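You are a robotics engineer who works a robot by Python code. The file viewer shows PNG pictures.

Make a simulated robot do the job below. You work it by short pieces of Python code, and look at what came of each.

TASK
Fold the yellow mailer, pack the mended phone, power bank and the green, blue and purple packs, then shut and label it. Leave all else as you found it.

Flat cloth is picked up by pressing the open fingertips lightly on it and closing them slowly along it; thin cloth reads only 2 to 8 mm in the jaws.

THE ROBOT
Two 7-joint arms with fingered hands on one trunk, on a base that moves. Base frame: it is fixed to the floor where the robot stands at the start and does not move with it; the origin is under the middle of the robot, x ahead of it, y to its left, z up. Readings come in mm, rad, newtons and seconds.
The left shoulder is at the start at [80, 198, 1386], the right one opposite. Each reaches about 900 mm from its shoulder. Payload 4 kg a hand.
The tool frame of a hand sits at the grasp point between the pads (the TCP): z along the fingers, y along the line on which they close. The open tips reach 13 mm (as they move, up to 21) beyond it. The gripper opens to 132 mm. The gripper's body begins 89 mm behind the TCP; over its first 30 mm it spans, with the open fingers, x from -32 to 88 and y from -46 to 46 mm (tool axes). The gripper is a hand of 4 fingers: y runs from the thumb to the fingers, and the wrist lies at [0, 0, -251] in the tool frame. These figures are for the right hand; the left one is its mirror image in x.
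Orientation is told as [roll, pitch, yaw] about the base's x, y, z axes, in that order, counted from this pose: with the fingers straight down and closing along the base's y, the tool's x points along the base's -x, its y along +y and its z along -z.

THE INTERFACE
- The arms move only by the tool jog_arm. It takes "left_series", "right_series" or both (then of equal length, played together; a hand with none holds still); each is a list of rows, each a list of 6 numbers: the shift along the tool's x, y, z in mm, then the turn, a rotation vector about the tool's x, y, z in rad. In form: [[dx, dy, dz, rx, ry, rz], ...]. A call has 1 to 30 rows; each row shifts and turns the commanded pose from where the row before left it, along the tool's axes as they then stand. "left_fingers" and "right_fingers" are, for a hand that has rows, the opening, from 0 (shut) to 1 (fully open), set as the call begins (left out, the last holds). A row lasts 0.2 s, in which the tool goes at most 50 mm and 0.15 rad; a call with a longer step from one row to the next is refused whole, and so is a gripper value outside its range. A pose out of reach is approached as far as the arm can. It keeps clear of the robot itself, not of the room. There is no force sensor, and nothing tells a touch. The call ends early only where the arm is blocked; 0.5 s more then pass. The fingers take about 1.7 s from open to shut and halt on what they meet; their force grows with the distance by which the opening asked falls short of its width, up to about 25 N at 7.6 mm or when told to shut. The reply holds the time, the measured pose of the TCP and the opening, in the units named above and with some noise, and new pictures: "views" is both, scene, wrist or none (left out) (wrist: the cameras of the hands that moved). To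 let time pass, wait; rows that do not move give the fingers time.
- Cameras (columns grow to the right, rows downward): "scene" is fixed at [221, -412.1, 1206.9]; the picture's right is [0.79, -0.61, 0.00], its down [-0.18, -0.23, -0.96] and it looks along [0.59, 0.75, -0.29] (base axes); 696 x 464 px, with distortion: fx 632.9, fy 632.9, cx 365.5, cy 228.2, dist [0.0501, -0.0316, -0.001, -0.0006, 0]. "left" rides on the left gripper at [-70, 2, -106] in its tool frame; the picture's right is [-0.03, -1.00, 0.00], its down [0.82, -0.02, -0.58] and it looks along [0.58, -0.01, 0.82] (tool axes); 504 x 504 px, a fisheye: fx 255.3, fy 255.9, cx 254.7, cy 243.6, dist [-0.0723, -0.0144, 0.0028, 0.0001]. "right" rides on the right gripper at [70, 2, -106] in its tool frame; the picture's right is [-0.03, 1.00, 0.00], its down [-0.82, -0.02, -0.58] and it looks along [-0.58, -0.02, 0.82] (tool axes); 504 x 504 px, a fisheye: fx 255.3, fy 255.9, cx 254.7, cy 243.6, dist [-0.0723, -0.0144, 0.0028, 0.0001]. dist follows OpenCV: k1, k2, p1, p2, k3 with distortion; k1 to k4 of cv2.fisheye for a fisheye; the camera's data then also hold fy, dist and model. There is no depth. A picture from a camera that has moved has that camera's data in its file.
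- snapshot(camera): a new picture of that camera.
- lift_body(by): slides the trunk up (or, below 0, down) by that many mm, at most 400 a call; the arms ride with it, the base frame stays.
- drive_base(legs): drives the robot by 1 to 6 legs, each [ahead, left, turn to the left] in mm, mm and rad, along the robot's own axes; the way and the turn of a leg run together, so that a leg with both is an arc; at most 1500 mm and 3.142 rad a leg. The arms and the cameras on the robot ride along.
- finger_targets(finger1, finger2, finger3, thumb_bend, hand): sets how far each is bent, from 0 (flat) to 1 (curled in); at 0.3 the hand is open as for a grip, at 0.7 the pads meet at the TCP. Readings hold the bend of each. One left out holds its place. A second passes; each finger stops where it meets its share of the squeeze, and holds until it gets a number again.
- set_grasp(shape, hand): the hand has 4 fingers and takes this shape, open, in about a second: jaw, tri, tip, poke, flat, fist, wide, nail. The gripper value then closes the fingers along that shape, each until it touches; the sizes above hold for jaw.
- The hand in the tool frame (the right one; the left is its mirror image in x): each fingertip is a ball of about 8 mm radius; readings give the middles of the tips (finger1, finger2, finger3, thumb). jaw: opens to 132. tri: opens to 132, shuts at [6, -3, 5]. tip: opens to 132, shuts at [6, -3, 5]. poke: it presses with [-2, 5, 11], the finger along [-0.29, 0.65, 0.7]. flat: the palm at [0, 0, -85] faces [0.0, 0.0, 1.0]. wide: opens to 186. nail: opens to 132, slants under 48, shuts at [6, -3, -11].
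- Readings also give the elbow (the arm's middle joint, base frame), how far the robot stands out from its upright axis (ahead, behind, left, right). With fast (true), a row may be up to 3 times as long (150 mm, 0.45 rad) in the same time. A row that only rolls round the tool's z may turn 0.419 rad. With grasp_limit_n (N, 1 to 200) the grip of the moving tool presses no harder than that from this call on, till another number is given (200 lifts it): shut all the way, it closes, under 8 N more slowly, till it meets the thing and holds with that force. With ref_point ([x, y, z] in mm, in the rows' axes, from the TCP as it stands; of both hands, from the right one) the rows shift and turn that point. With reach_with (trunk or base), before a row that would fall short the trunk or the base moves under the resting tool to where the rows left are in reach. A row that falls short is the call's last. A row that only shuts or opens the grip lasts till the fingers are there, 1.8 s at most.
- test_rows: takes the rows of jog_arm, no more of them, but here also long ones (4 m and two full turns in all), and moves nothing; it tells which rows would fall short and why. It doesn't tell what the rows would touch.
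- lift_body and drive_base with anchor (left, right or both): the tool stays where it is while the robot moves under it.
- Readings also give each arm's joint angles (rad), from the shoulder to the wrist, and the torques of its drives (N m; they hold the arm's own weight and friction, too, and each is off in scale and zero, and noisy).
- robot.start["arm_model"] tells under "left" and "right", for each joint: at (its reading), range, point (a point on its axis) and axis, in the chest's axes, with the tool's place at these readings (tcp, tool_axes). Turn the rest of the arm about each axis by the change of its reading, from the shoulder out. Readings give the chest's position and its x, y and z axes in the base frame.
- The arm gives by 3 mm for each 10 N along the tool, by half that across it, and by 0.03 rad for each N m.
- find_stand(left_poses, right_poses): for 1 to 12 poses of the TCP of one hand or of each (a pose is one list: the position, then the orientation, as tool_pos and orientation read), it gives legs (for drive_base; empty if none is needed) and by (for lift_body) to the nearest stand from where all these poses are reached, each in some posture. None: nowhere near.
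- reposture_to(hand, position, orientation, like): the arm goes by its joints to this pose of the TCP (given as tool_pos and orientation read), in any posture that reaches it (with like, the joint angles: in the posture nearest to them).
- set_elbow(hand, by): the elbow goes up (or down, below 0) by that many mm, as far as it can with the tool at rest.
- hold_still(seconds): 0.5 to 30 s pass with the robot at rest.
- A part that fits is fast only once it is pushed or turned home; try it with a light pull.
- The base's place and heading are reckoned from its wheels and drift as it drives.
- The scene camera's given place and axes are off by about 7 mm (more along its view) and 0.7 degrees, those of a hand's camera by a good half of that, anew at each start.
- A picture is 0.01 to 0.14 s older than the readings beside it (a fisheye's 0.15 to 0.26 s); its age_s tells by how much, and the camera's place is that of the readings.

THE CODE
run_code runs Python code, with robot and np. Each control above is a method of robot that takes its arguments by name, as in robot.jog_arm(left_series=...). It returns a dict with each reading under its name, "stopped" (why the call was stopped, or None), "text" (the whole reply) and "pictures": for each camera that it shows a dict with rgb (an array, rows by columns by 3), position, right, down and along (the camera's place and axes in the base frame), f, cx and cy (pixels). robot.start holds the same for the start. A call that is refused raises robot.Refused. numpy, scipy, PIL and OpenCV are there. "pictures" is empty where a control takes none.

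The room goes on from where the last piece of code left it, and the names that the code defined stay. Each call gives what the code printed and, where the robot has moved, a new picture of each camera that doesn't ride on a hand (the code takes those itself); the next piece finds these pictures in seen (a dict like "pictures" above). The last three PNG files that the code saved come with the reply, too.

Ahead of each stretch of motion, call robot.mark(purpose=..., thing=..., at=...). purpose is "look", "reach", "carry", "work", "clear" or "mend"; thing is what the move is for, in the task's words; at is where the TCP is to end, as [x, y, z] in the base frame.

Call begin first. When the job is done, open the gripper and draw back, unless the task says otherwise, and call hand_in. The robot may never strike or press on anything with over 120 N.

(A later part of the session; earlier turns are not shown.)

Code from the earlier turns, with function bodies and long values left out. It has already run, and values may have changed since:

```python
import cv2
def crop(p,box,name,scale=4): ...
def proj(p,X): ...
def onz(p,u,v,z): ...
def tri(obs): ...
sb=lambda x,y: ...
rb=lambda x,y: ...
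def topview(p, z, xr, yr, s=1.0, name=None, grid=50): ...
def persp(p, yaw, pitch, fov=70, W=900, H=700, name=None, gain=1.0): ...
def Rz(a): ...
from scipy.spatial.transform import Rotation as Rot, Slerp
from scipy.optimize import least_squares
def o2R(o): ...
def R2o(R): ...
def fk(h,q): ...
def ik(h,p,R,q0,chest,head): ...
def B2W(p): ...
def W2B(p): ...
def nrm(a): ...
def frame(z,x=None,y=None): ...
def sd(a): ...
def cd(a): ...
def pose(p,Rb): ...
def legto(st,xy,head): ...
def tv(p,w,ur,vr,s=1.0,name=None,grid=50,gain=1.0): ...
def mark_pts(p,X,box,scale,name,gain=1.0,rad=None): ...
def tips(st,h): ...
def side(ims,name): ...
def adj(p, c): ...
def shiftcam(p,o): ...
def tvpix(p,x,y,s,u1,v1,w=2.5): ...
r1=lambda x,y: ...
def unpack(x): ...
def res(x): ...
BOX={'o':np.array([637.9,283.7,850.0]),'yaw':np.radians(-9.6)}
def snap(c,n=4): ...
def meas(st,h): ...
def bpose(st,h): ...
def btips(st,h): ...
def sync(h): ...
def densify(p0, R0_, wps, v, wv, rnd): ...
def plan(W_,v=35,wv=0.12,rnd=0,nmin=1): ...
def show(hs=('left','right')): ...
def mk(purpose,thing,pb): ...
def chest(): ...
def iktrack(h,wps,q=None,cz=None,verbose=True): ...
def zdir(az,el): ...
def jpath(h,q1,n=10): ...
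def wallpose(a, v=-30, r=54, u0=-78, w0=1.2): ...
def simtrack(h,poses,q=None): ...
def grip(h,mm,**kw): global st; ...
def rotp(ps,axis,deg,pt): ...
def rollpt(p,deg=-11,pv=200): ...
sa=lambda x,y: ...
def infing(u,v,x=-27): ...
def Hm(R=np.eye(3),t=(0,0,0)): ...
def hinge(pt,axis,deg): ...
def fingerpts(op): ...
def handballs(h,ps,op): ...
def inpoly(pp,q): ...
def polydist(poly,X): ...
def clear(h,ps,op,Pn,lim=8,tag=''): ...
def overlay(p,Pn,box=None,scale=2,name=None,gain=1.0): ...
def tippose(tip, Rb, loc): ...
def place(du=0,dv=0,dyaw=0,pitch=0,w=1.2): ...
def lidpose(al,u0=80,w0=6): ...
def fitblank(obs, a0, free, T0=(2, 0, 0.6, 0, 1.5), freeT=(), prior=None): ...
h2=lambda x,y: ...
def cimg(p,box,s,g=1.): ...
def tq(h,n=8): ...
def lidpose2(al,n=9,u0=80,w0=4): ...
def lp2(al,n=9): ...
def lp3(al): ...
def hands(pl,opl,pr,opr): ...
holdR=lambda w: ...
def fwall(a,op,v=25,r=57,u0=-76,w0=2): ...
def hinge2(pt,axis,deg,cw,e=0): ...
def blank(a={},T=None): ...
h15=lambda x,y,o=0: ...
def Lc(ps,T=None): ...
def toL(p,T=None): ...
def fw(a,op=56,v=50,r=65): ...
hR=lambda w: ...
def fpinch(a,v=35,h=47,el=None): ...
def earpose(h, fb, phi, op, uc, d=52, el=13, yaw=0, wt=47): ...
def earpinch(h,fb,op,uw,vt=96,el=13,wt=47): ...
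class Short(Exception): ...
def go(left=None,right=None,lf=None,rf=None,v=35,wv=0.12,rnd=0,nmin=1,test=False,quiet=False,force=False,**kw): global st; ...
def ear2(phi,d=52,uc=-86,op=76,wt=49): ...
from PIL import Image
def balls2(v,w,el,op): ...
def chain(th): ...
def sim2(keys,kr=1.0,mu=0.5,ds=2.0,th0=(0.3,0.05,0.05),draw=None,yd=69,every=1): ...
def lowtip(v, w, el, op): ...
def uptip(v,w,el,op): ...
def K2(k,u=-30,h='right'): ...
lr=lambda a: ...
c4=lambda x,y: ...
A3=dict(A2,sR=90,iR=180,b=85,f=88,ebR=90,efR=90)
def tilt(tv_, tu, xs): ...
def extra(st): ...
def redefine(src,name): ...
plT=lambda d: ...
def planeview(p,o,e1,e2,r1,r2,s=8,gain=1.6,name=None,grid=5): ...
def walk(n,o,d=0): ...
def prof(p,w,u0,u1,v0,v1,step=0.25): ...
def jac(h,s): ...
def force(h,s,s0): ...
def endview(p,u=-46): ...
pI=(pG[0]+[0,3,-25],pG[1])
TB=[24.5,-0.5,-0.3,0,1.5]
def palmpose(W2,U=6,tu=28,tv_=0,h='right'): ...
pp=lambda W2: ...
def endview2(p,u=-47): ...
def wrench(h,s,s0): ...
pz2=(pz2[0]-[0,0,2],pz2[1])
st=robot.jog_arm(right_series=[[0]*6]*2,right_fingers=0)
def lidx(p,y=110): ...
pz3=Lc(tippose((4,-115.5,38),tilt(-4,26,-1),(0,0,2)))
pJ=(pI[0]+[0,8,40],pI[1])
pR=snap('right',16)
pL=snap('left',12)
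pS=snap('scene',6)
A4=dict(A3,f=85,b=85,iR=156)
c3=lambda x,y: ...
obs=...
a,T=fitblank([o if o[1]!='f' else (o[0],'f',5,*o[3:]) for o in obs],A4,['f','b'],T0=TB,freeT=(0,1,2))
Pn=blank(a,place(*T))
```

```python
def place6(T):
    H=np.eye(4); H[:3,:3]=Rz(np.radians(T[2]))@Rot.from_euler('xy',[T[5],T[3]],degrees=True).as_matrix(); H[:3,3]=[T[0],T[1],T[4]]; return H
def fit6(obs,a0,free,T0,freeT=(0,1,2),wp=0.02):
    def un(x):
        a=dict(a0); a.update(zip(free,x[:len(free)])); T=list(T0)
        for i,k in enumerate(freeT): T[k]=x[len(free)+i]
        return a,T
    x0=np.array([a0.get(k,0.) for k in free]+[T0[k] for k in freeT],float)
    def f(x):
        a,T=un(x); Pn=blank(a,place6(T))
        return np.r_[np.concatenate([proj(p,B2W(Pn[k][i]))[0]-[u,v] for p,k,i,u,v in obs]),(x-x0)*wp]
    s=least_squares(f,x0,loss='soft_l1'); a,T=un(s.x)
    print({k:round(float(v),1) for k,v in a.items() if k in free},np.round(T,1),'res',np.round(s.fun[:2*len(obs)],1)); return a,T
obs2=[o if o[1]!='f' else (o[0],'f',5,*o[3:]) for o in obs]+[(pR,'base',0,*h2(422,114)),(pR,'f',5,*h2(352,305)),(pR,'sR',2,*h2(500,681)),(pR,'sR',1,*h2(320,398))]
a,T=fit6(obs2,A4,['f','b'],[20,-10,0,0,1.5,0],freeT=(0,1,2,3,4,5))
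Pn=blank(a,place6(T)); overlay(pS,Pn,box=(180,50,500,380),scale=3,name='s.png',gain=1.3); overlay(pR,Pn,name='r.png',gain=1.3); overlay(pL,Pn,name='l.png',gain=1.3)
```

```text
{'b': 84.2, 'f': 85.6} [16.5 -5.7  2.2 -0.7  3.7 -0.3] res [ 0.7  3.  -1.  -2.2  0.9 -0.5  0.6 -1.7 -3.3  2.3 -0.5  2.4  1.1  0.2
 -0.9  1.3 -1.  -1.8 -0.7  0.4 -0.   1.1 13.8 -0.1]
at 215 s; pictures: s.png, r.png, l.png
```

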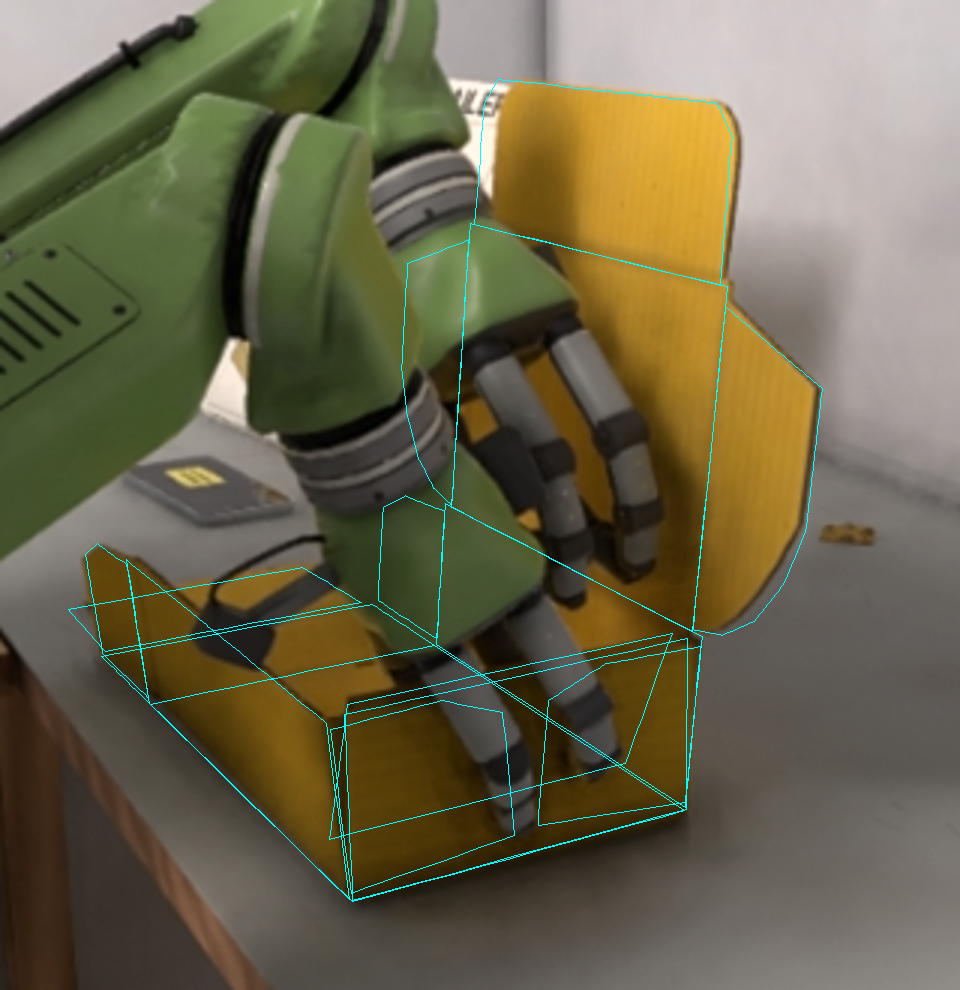

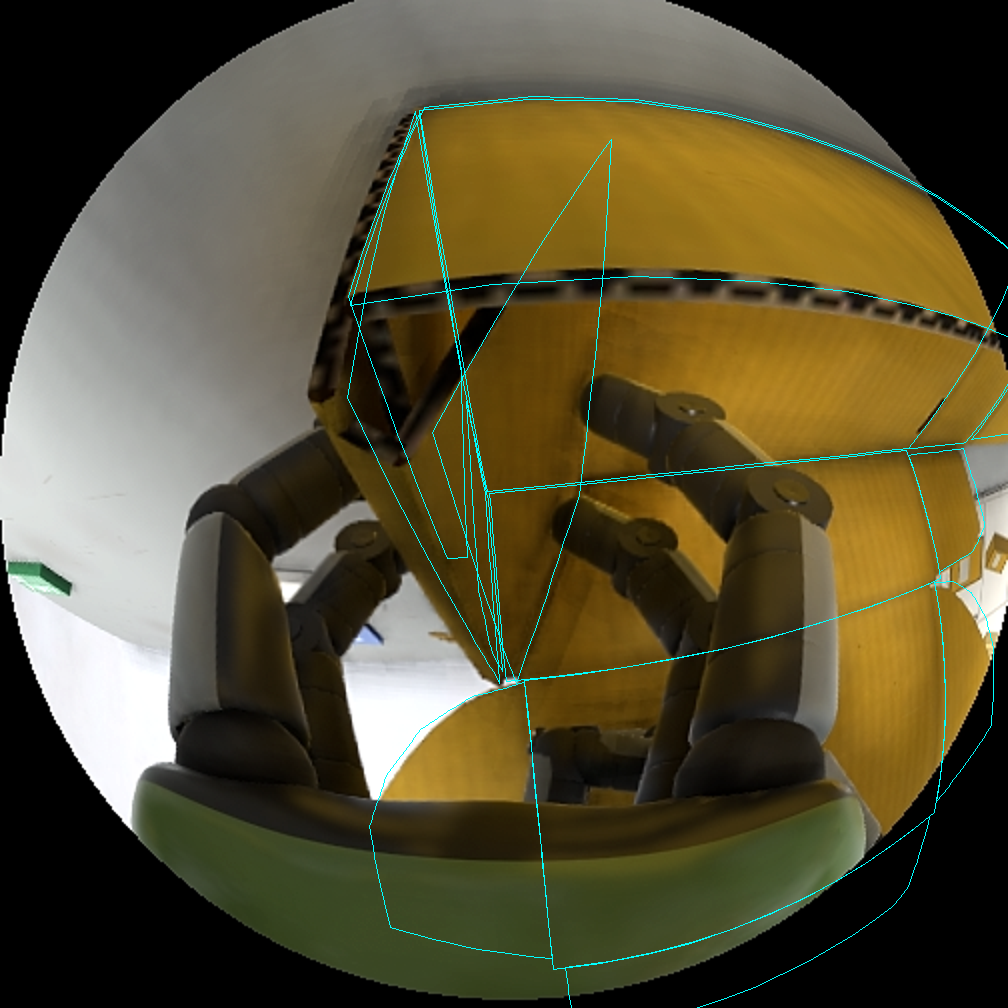

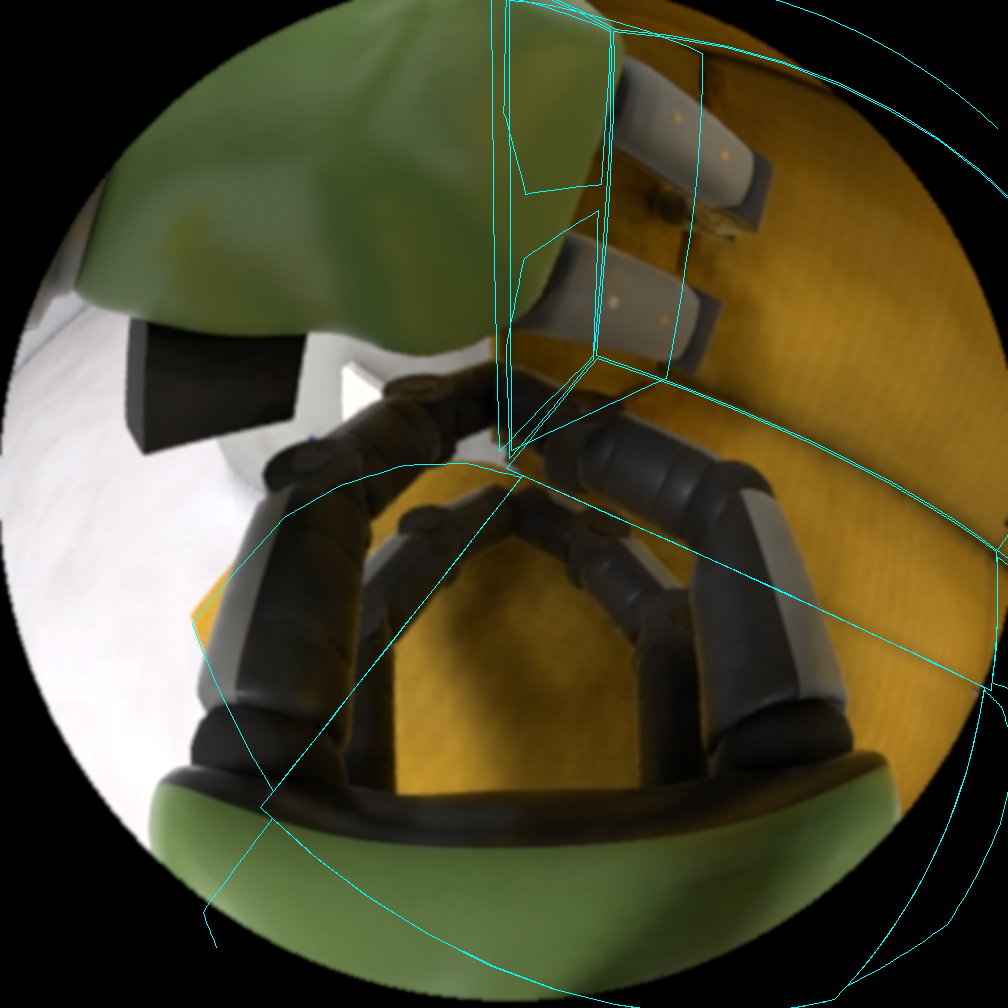

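```python
TB=[17,-6.5,2.0,0,1.5]; A4=dict(A4,f=85.5,b=84.2); Pn=blank(A4,place(*TB))
RL=frame(zdir(-90,11),x=(0,0,-1)); print(np.round(RL,2))
lw=lambda vt,w=43,zt=-13:Lc(tippose((0,vt,w),RL,(0,0,zt)))
w1=(np.array([25,10,150.]),frame(zdir(-80,50),x=(1,0,-0.35))); w2=(np.array([10,150,150.]),frame(zdir(-86,28),x=(0.5,0,-1))); w3=Lc(((0,212,75),frame(zdir(-90,15),x=(0,0,-1))))
Rnow=bpose(st,'right')
for ps,o in ((w1,40),(w2,110),(w3,132),(lw(222),132),(lw(222),186),(lw(160),186),(lw(108),186)):
    print(hands(ps,o,Rnow,30),end=' | '); clear('left',ps,o,Pn,lim=12)
iktrack('left',[w1,w2,w3,lw(222),lw(108)])
go(left=[w1,w2,w3,lw(222)],v=40,wv=0.14,rnd=35,test=True);
```

```text
[[-0.    1.    0.  ]
 [ 0.19  0.   -0.98]
 [-0.98  0.   -0.19]]
hands R:palm L:tip+y-x 52 |  left [ 25.  10. 150.] 
hands R:prox+y-x L:tip+y-x 205 |  left [ 10. 150. 150.] 
hands R:prox+y+x L:tip-y-x 252 |  left [ 10. 205.  75.] 
hands R:prox+y+x L:tip-y-x 251 |  left [ 10. 203.  41.] efL:tip-y-x:4 ebL:tip+y-x:5 iL:tip+y+x:11 TABLE:tip+y+x:14
hands R:prox+y+x L:tip-y-x 273 |  left [ 10. 203.  41.] 
hands R:prox+y+x L:tip-y-x 214 |  left [ 12. 141.  41.] efL:mid-y-x:-9 ebL:mid+y-x:-9
hands R:prox+y+x L:tip-y-x 165 |  left [14. 89. 41.] f:dist-y-x:-2 b:dist+y-x:-3 lid:dist+y-x:9 efL:mid-y+x:-10 ebL:mid+y-x:-11 wL:mid+y-x:7
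left [ 25.  10. 150.] [ 0.   -0.21  1.17  1.17  1.65 -2.42 -0.05] 0.0 0.0 elbow [-281.  170.  211.] wrist [ -3. 169. 343.]
left [ 10. 150. 150.] [ 0.47 -0.19  1.41  0.51  2.22 -2.66  0.55] 0.0 0.0 elbow [-279.  233.  254.] wrist [ -6. 371. 268.]
left [ 10. 205.  75.] [ 0.61  0.21  0.99  0.12  2.32 -2.74  0.75] 0.0 0.0 elbow [-235.  285.  250.] wrist [  1. 448. 140.]
left [ 10. 203.  41.] [ 0.61  0.34  0.71  0.15  2.3  -2.69  0.63] 0.0 0.0 elbow [-222.  295.  232.] wrist [  1. 449.  88.]
left [14. 89. 41.] [ 0.39 -0.    0.9   0.43  2.17 -2.36  0.56] 0.0 0.0 elbow [-261.  227.  197.] wrist [  5. 335.  88.]
16 rows every row is in reach
at 215 s; pictures: scene
```

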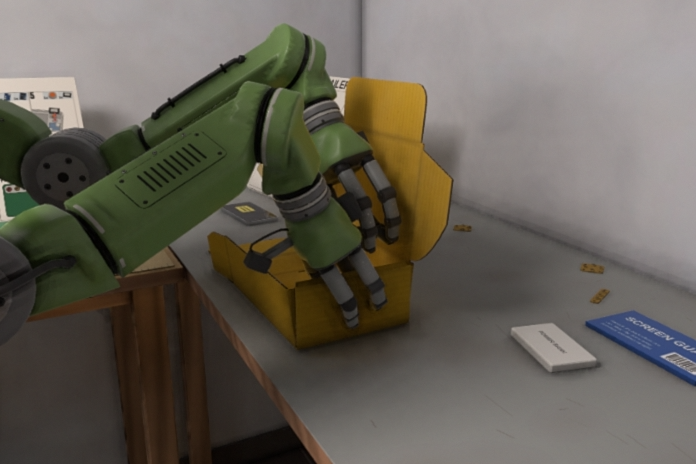

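```python
mk('reach','yellow mailer: left ears and the long walls',lw(228)[0])
w3=Lc(((0,218,78),frame(zdir(-90,15),x=(0,0,-1))))
go(left=[w1,w2,w3,lw(228)],lf=132,v=40,wv=0.14,rnd=35)
st=robot.set_grasp(shape='wide',hand='left'); print(st['left_fingertips'],st['left_gripper_width'],st['left_bend'])
pL=snap('left'); pS=snap('scene')
overlay(pL,Pn,name='l.png',gain=1.2); overlay(pS,Pn,name='s.png',gain=1.2)
```

```text
left tcp [  7.5 209.2  41.1] z [ 0.03 -0.98 -0.19] x [-0.01  0.19 -0.98] err [-2.   0.6  0.6] 0.005 w 131.0 q [ 0.62  0.32  0.71  0.2   2.35 -2.76  0.71]
t 219.3 chest [157.6, 338.4, 1289.7] stopped None
[[-17.7, 101.6, -11.9], [17.6, 101.0, -11.8], [18.5, -102.0, -11.4], [-18.4, -101.4, -13.2]] 185.4 [0.03, 0.03, 0.03, 0.0]
at 220 s; pictures: scene, l.png, s.png
```

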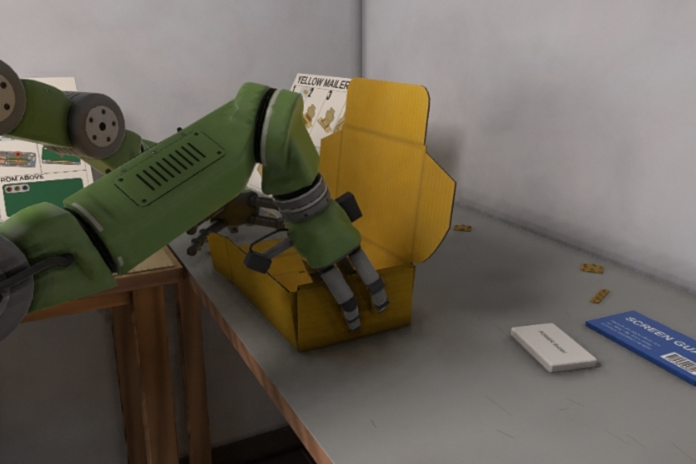

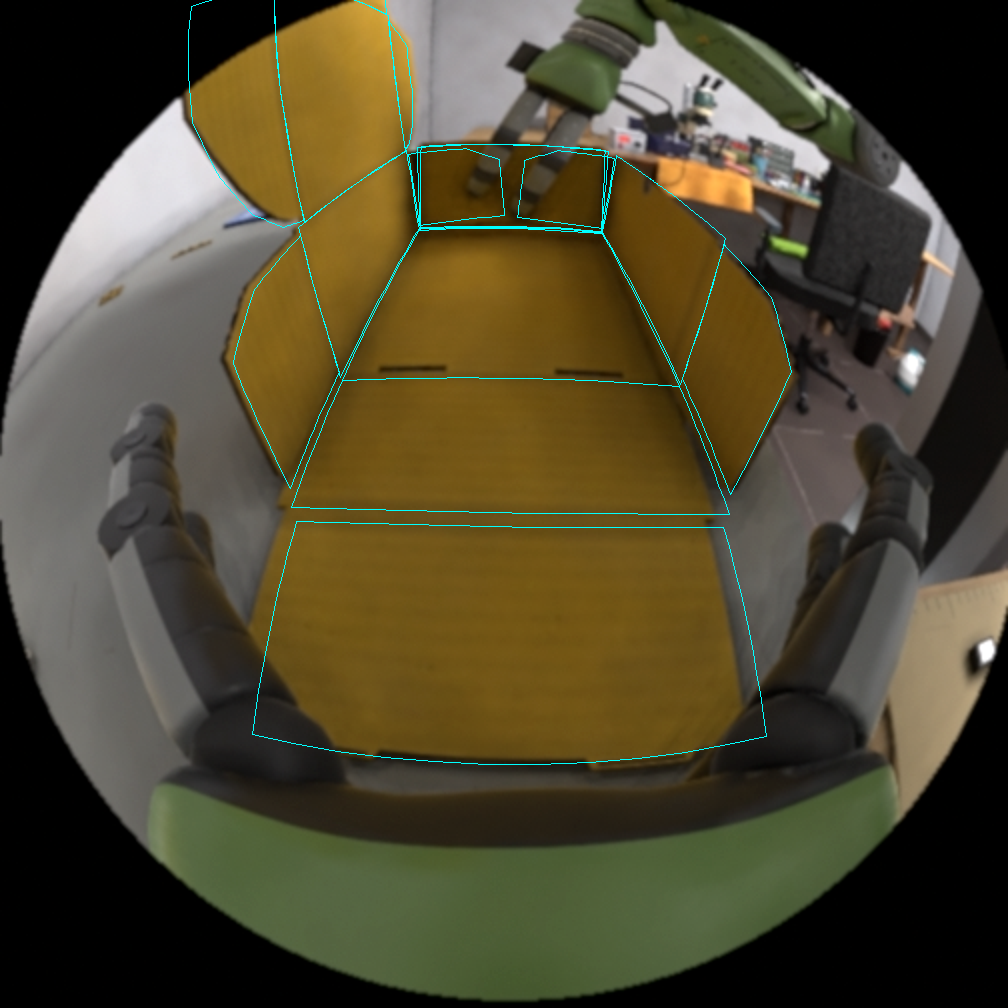

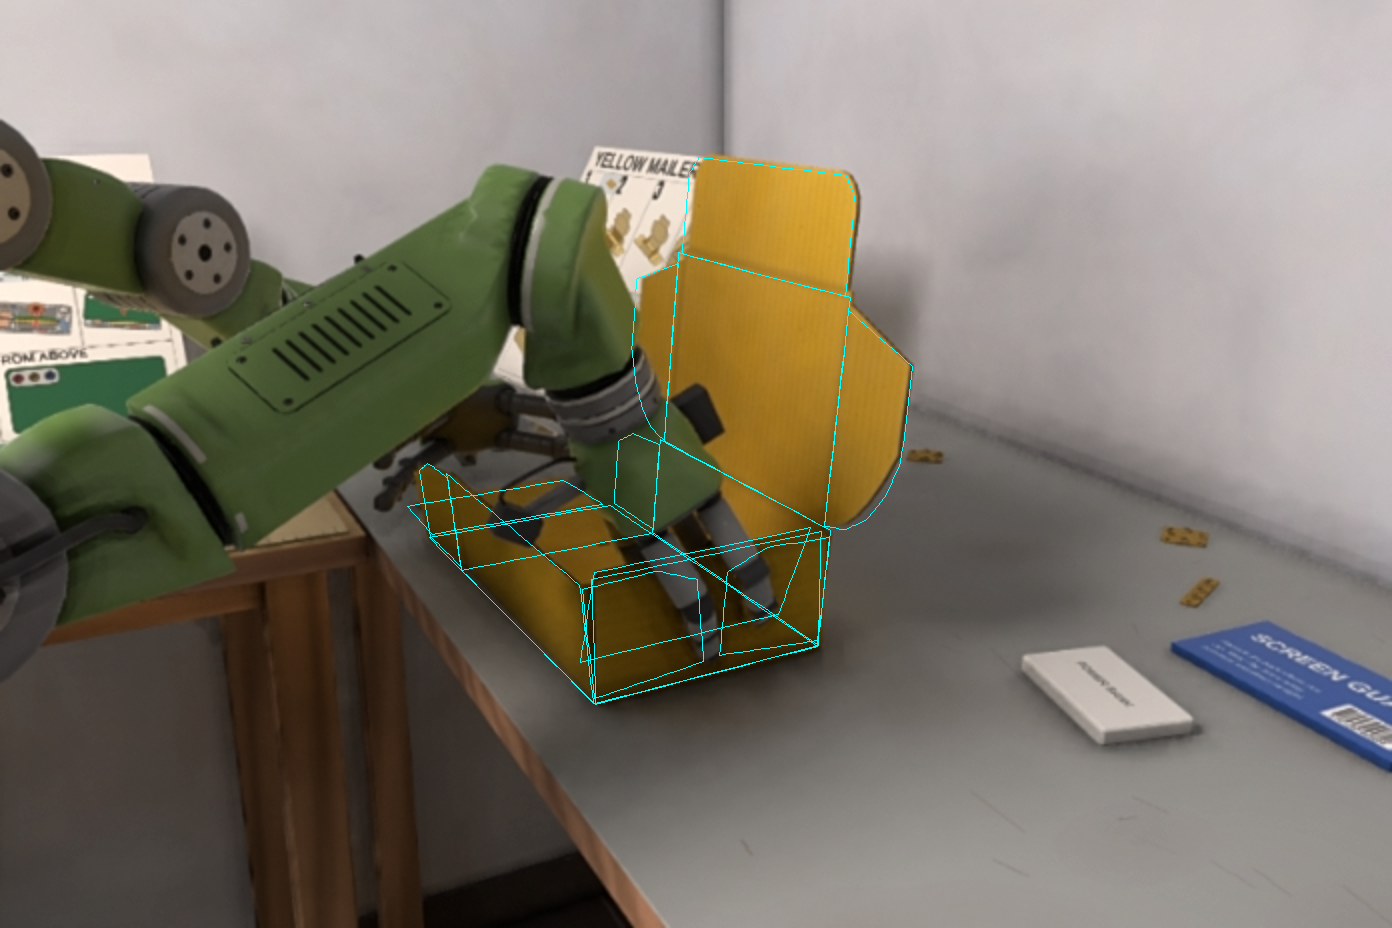

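```python
pL=snap('left',16)
im=planeview(pL,(0,0,2.5),(-1,0,0),(0,-1,0),(-110,80),(-290,-95),s=6,gain=1.9,name='p.png',grid=10)
def profL(p,w,u0,u1,v0,v1,step=0.5):
    vs=np.arange(v0,v1,step); us=np.linspace(u0,u1,41); X=np.array([[u,v,w] for v in vs for u in us])@Rz(np.radians(-9.6)).T+np.array(BOX['o'])
    uv=proj(p,X); im=cv2.remap(p['rgb'].astype(np.float32),uv[:,0].reshape(len(vs),-1).astype(np.float32),uv[:,1].reshape(len(vs),-1).astype(np.float32),cv2.INTER_CUBIC)
    return vs,im.mean(1)
for nm,a in (('crease',(2.5,5,30,106,122)),('roll',(2.5,5,30,184,204)),('edge',(2.5,5,30,264,282)),('tab',(2.5,-30,-14,264,282)),('slot',(2.5,-28,-12,102,116))):
    vs,c=profL(pL,*a); print(nm); print(' '.join(f'{v:.1f}:{x[0]:.0f}/{x[2]:.0f}' for v,x in zip(vs,c)))
```

```text
crease
106.0:90/18 106.5:89/18 107.0:89/18 107.5:89/18 108.0:88/18 108.5:88/18 109.0:87/18 109.5:86/17 110.0:85/17 110.5:84/16 111.0:83/16 111.5:82/15 112.0:81/15 112.5:81/15 113.0:80/15 113.5:80/15 114.0:81/15 114.5:81/15 115.0:82/15 115.5:83/16 116.0:83/16 116.5:84/16 117.0:85/16 117.5:86/17 118.0:87/17 118.5:87/17 119.0:88/17 119.5:88/17 120.0:89/17 120.5:89/16 121.0:89/16 121.5:90/16
roll
184.0:92/19 184.5:93/19 185.0:93/20 185.5:93/20 186.0:92/20 186.5:90/20 187.0:89/20 187.5:87/19 188.0:86/19 188.5:84/19 189.0:83/19 189.5:82/19 190.0:81/18 190.5:81/18 191.0:80/18 191.5:81/18 192.0:81/18 192.5:82/19 193.0:83/20 193.5:83/20 194.0:84/20 194.5:83/20 195.0:83/20 195.5:83/19 196.0:82/19 196.5:81/18 197.0:80/17 197.5:79/17 198.0:79/17 198.5:79/17 199.0:80/17 199.5:81/17 200.0:82/18 200.5:83/18 201.0:84/18 201.5:85/18 202.0:87/19 202.5:88/19 203.0:89/19 203.5:90/19
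edge
264.0:83/16 264.5:83/16 265.0:82/16 265.5:82/16 266.0:81/15 266.5:80/15 267.0:79/15 267.5:79/15 268.0:78/15 268.5:77/15 269.0:77/15 269.5:76/15 270.0:77/15 270.5:77/16 271.0:76/17 271.5:71/18 272.0:58/15 272.5:40/9 273.0:29/10 273.5:28/16 274.0:30/21 274.5:30/22 275.0:32/24 275.5:36/27 276.0:41/32 276.5:46/37 277.0:50/40 277.5:53/43 278.0:55/44 278.5:56/45 279.0:57/45 279.5:57/45 280.0:58/43 280.5:57/40 281.0:55/37 281.5:53/33
tab
264.0:86/17 264.5:85/17 265.0:84/17 265.5:84/16 266.0:84/16 266.5:83/17 267.0:83/17 267.5:82/16 268.0:82/16 268.5:82/17 269.0:82/17 269.5:81/17 270.0:81/17 270.5:81/17 271.0:81/17 271.5:81/19 272.0:78/21 272.5:67/19 273.0:52/12 273.5:49/13 274.0:56/20 274.5:53/20 275.0:40/13 275.5:30/11 276.0:29/16 276.5:29/19 277.0:31/21 277.5:35/26 278.0:41/31 278.5:44/35 279.0:46/36 279.5:49/36 280.0:51/35 280.5:52/32 281.0:52/28 281.5:49/24
slot
102.0:74/15 102.5:71/15 103.0:68/14 103.5:64/13 104.0:58/11 104.5:52/9 105.0:47/7 105.5:41/4 106.0:38/3 106.5:36/3 107.0:36/5 107.5:39/7 108.0:43/10 108.5:48/13 109.0:53/16 109.5:58/18 110.0:62/19 110.5:66/18 111.0:68/18 111.5:69/16 112.0:69/15 112.5:70/13 113.0:70/12 113.5:70/11 114.0:70/11 114.5:71/11 115.0:71/11 115.5:72/11
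at 220 s; pictures: p.png
```

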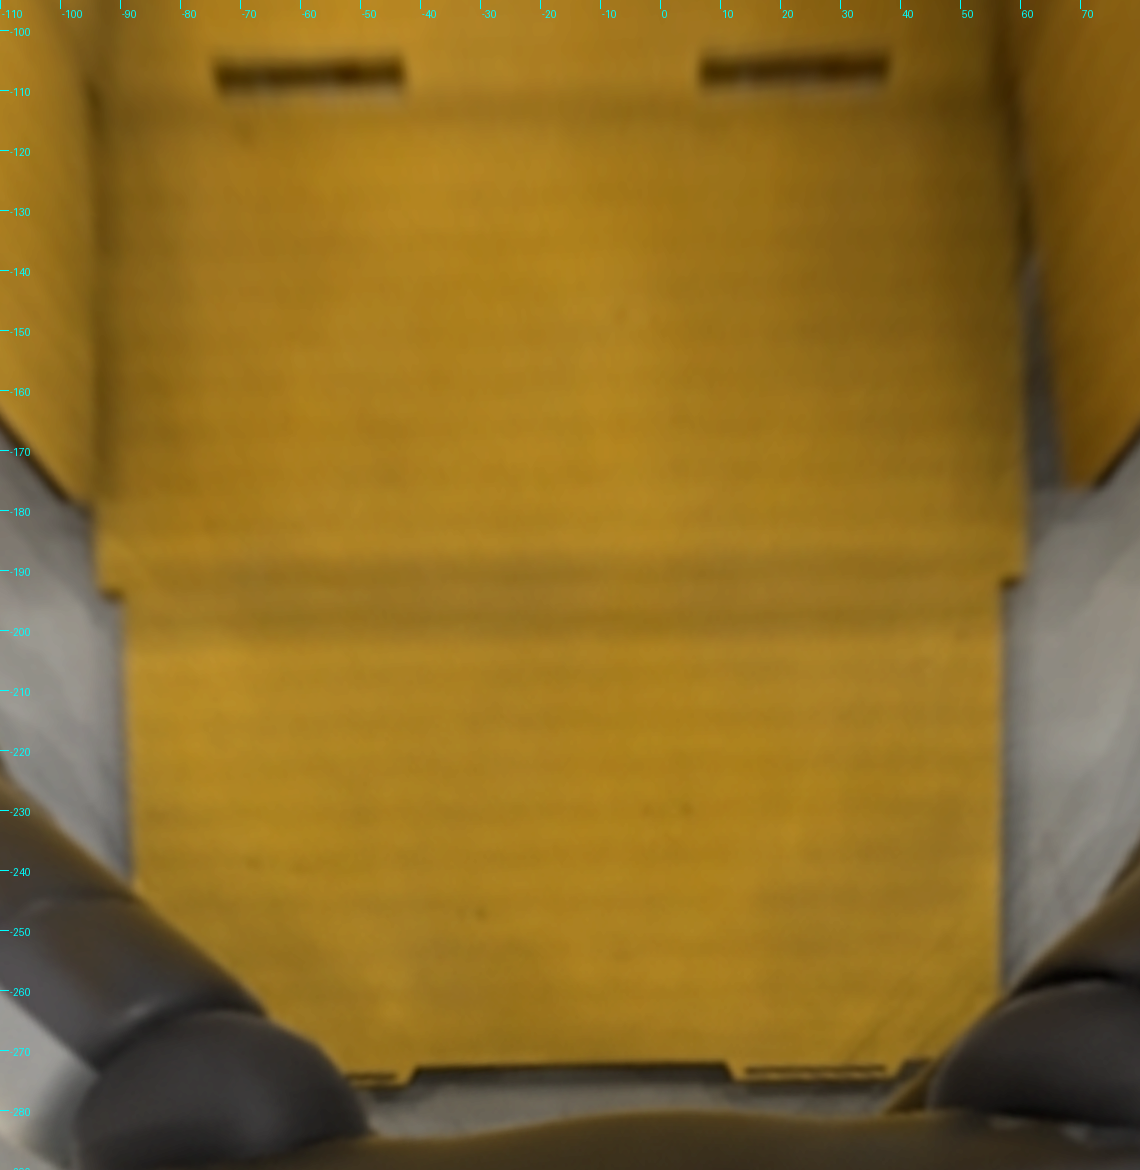

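```python
TB=[19.4,-8.5,0.8,0,1.5]; Pn=blank(A4,place(*TB))
mk('work','yellow mailer: hold the front and back walls upright',lw(106)[0])
go(left=[lw(190),lw(106)],v=20)
pL=snap('left'); pS=snap('scene'); print(lidx(pS))
overlay(pL,Pn,name='l.png',gain=1.4); overlay(pS,Pn,box=(180,50,500,380),scale=3,name='s.png',gain=1.2)
print(np.round([toL(x) for x in btips(st,'left')],1))
```

```text
left tcp [16.1 86.8 40.7] z [-0.   -0.98 -0.19] x [-0.    0.19 -0.98] err [-1.9  2.1  0.2] 0.017 w 185.5 q [ 0.37  0.04  0.89  0.41  2.19 -2.4   0.59]
t 222.3 chest [157.1, 338.2, 1289.7] stopped None
425.44
[[  99.9  101.9   60.1]
 [ 101.8  110.5   25.6]
 [-104.1  113.6   25.6]
 [-102.9  108.9   61.5]]
at 222 s; pictures: scene, l.png, s.png
```

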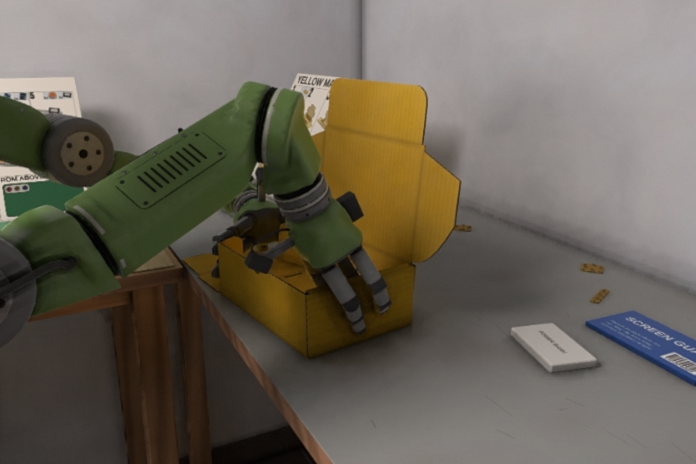

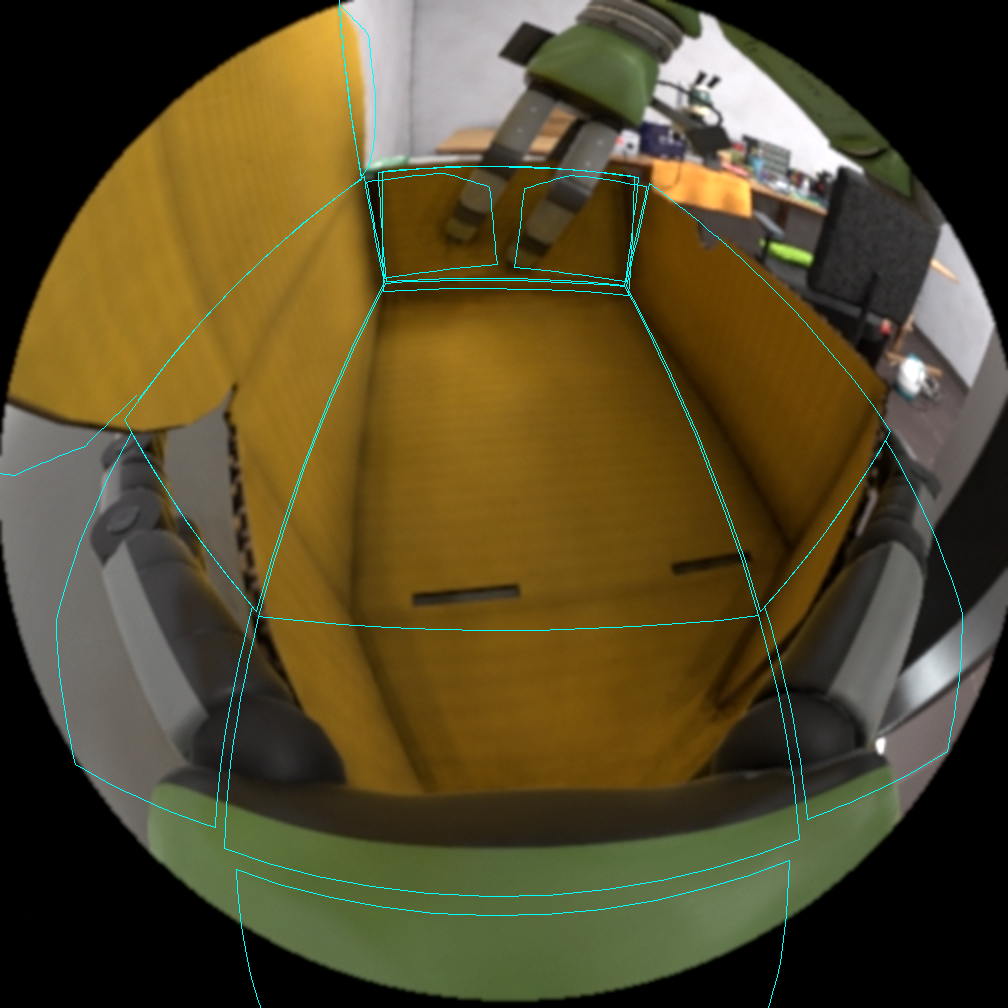

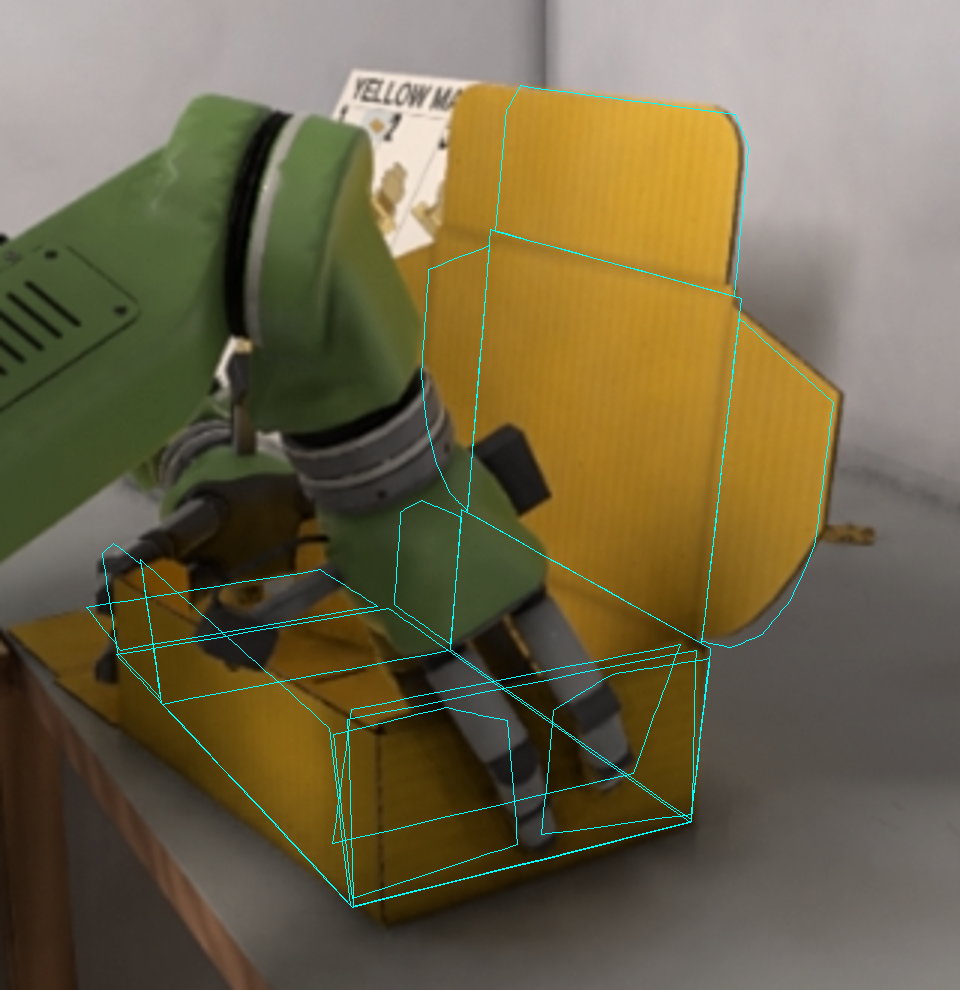

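```python
pR=snap('right')
obs=[(pS,'base',0,*c3(383,924)),(pS,'base',1,*c3(694,818)),(pS,'base',3,*c3(120,724)),(pS,'wR',5,*c3(841,392)),(pS,'lid',3,*c3(735,286)),(pS,'f',5,*c3(376,730)),(pL,'base',2,*h2(352,626)),(pL,'base',3,*h2(792,560)),(pL,'b',2,*h2(236,400)),(pL,'f',2,*h2(886,398))]
a,T=fit6(obs,A4,['f','b'],[5,-15,8,0,1.5,0],freeT=(0,1,2))
a.update(efL=35,ebL=25); Pn=blank(a,place6(T)); overlay(pS,Pn,box=(180,50,500,380),scale=3,name='s.png',gain=1.3); overlay(pR,Pn,name='r.png',gain=1.3); overlay(pL,Pn,name='l.png',gain=1.3)
print(np.round(btips(st,'right'),1))
```

```text
{'b': 85.3, 'f': 95.8} [  6.  -18.7   8.8   0.    1.5   0. ] res [-0.2  0.9 -0.4  0.6 -1.   2.2 -0.5  1.7 -2.3  3.4  5.2  2.2 -0.9 -1.1
  7.2 -1.9 -2.   5.2  0.8 -6.6]
[[  12.1  -93.6   29.8]
 [  44.7  -94.5   46.2]
 [  44.5 -143.2   41.7]
 [  13.3 -146.2   24.7]]
at 222 s; pictures: s.png, r.png, l.png
```

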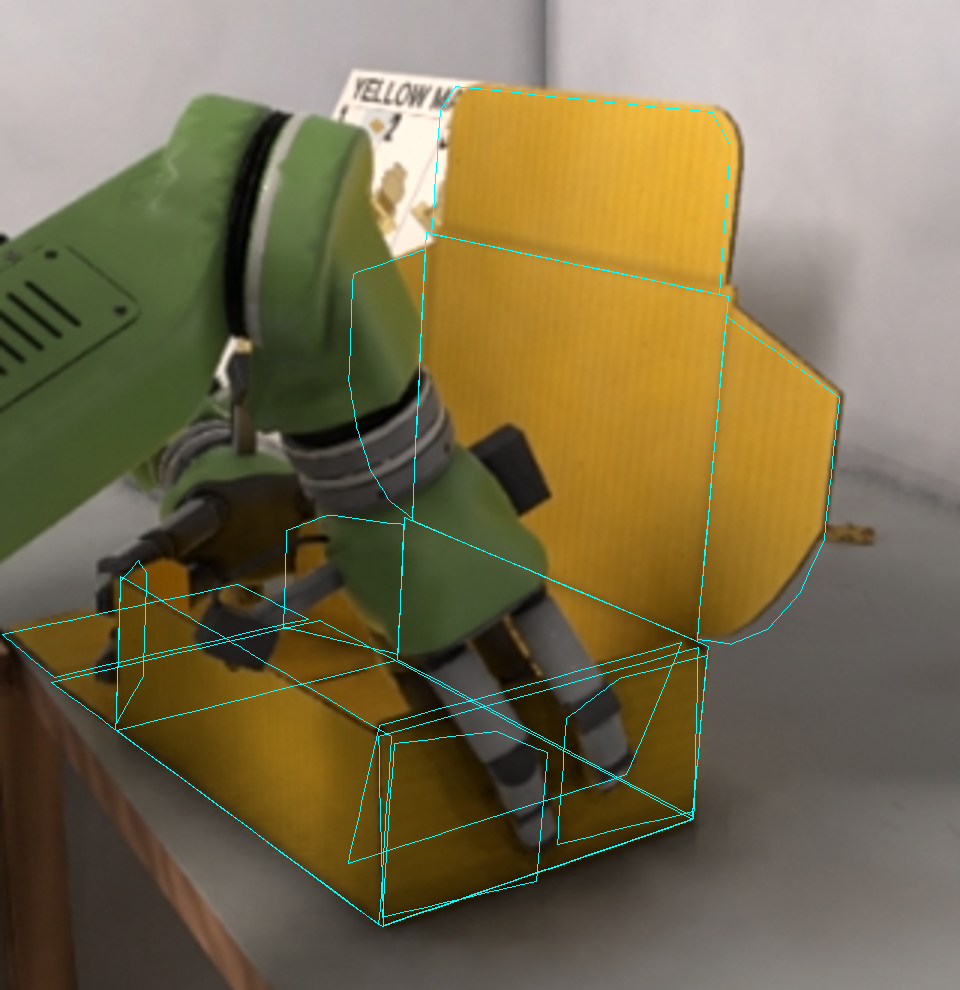

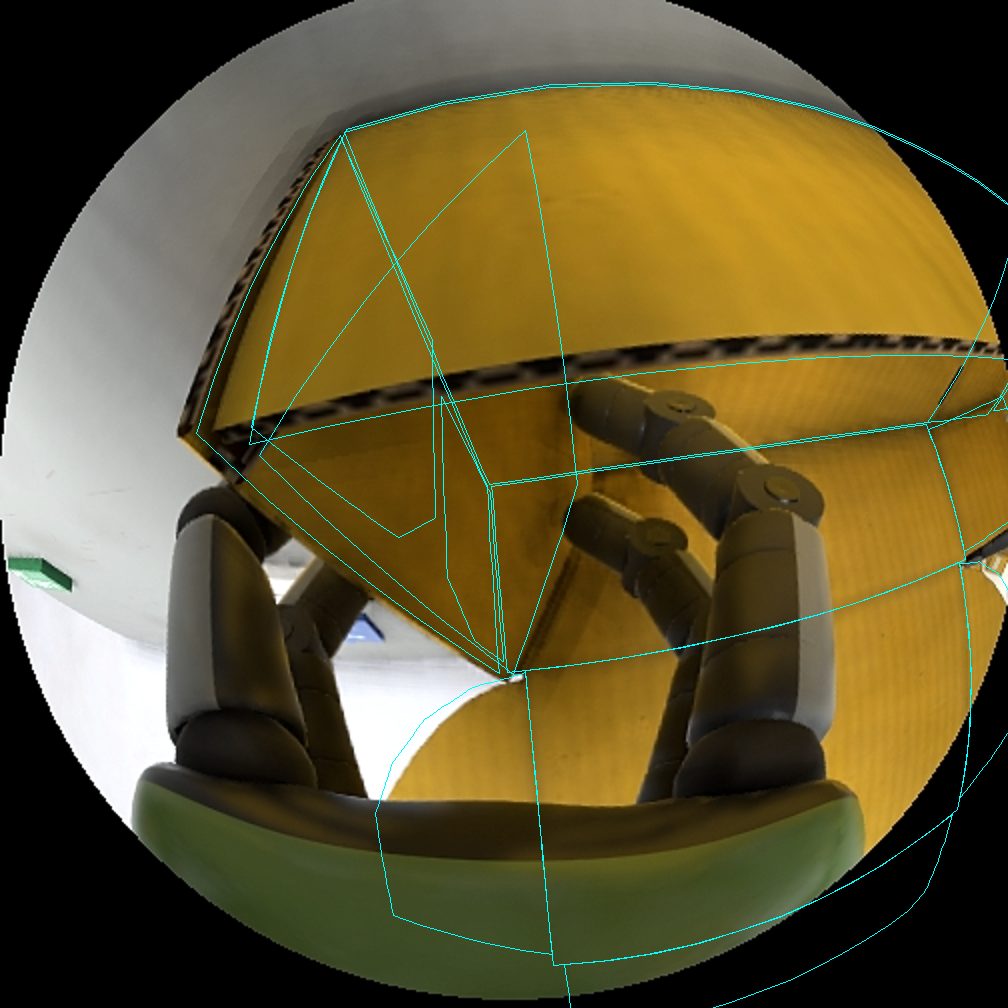

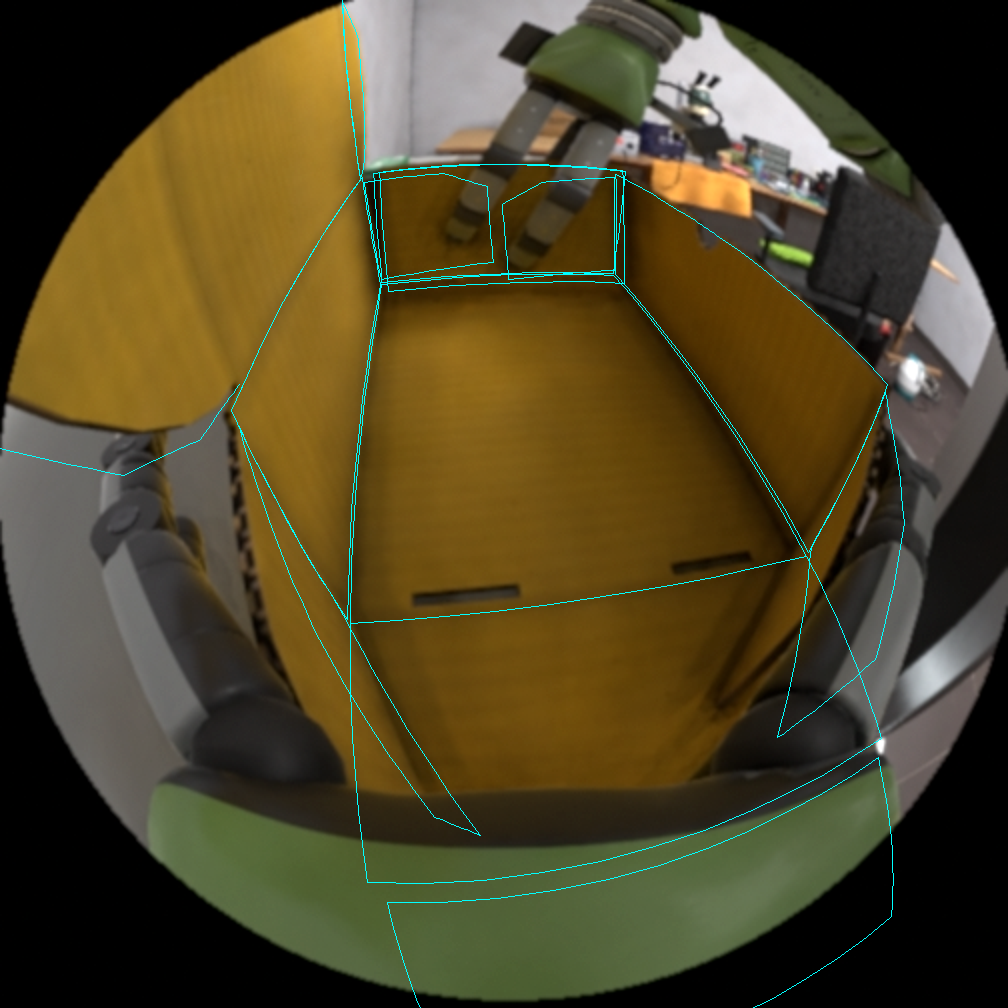

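```python
mk('mend','yellow mailer: square it and hold the long walls upright',lw(116)[0])
go(left=[lw(116)],lf=132*152/186,v=3,nmin=4)
pL=snap('left'); pS=snap('scene'); print(lidx(pS))
Pn=blank(dict(A4,f=90,b=90,efL=35,ebL=35),place(*TB))
overlay(pL,Pn,name='l.png',gain=1.4); overlay(pS,Pn,box=(180,50,500,380),scale=3,name='s.png',gain=1.2)
print(np.round([toL(x) for x in btips(st,'left')],1)); print(np.round(btips(st,'right'),1))
```

```text
left tcp [15.2 96.1 41.5] z [-0.01 -0.98 -0.2 ] x [-0.    0.2  -0.98] err [-2.8  1.3  1. ] 0.021 w 175.8 q [ 0.39  0.06  0.88  0.39  2.2  -2.43  0.6 ]
t 223.8 chest [157.6, 338.4, 1289.0] stopped None
417.49
[[  89.2  104.    59.4]
 [  82.2  108.4   23.5]
 [ -97.   116.7   25.4]
 [-101.2  115.3   62.2]]
[[  13.2  -93.4   30.2]
 [  45.2  -94.9   46. ]
 [  44.  -143.3   42.2]
 [  12.1 -139.4   26.8]]
at 224 s; pictures: scene, l.png, s.png
```

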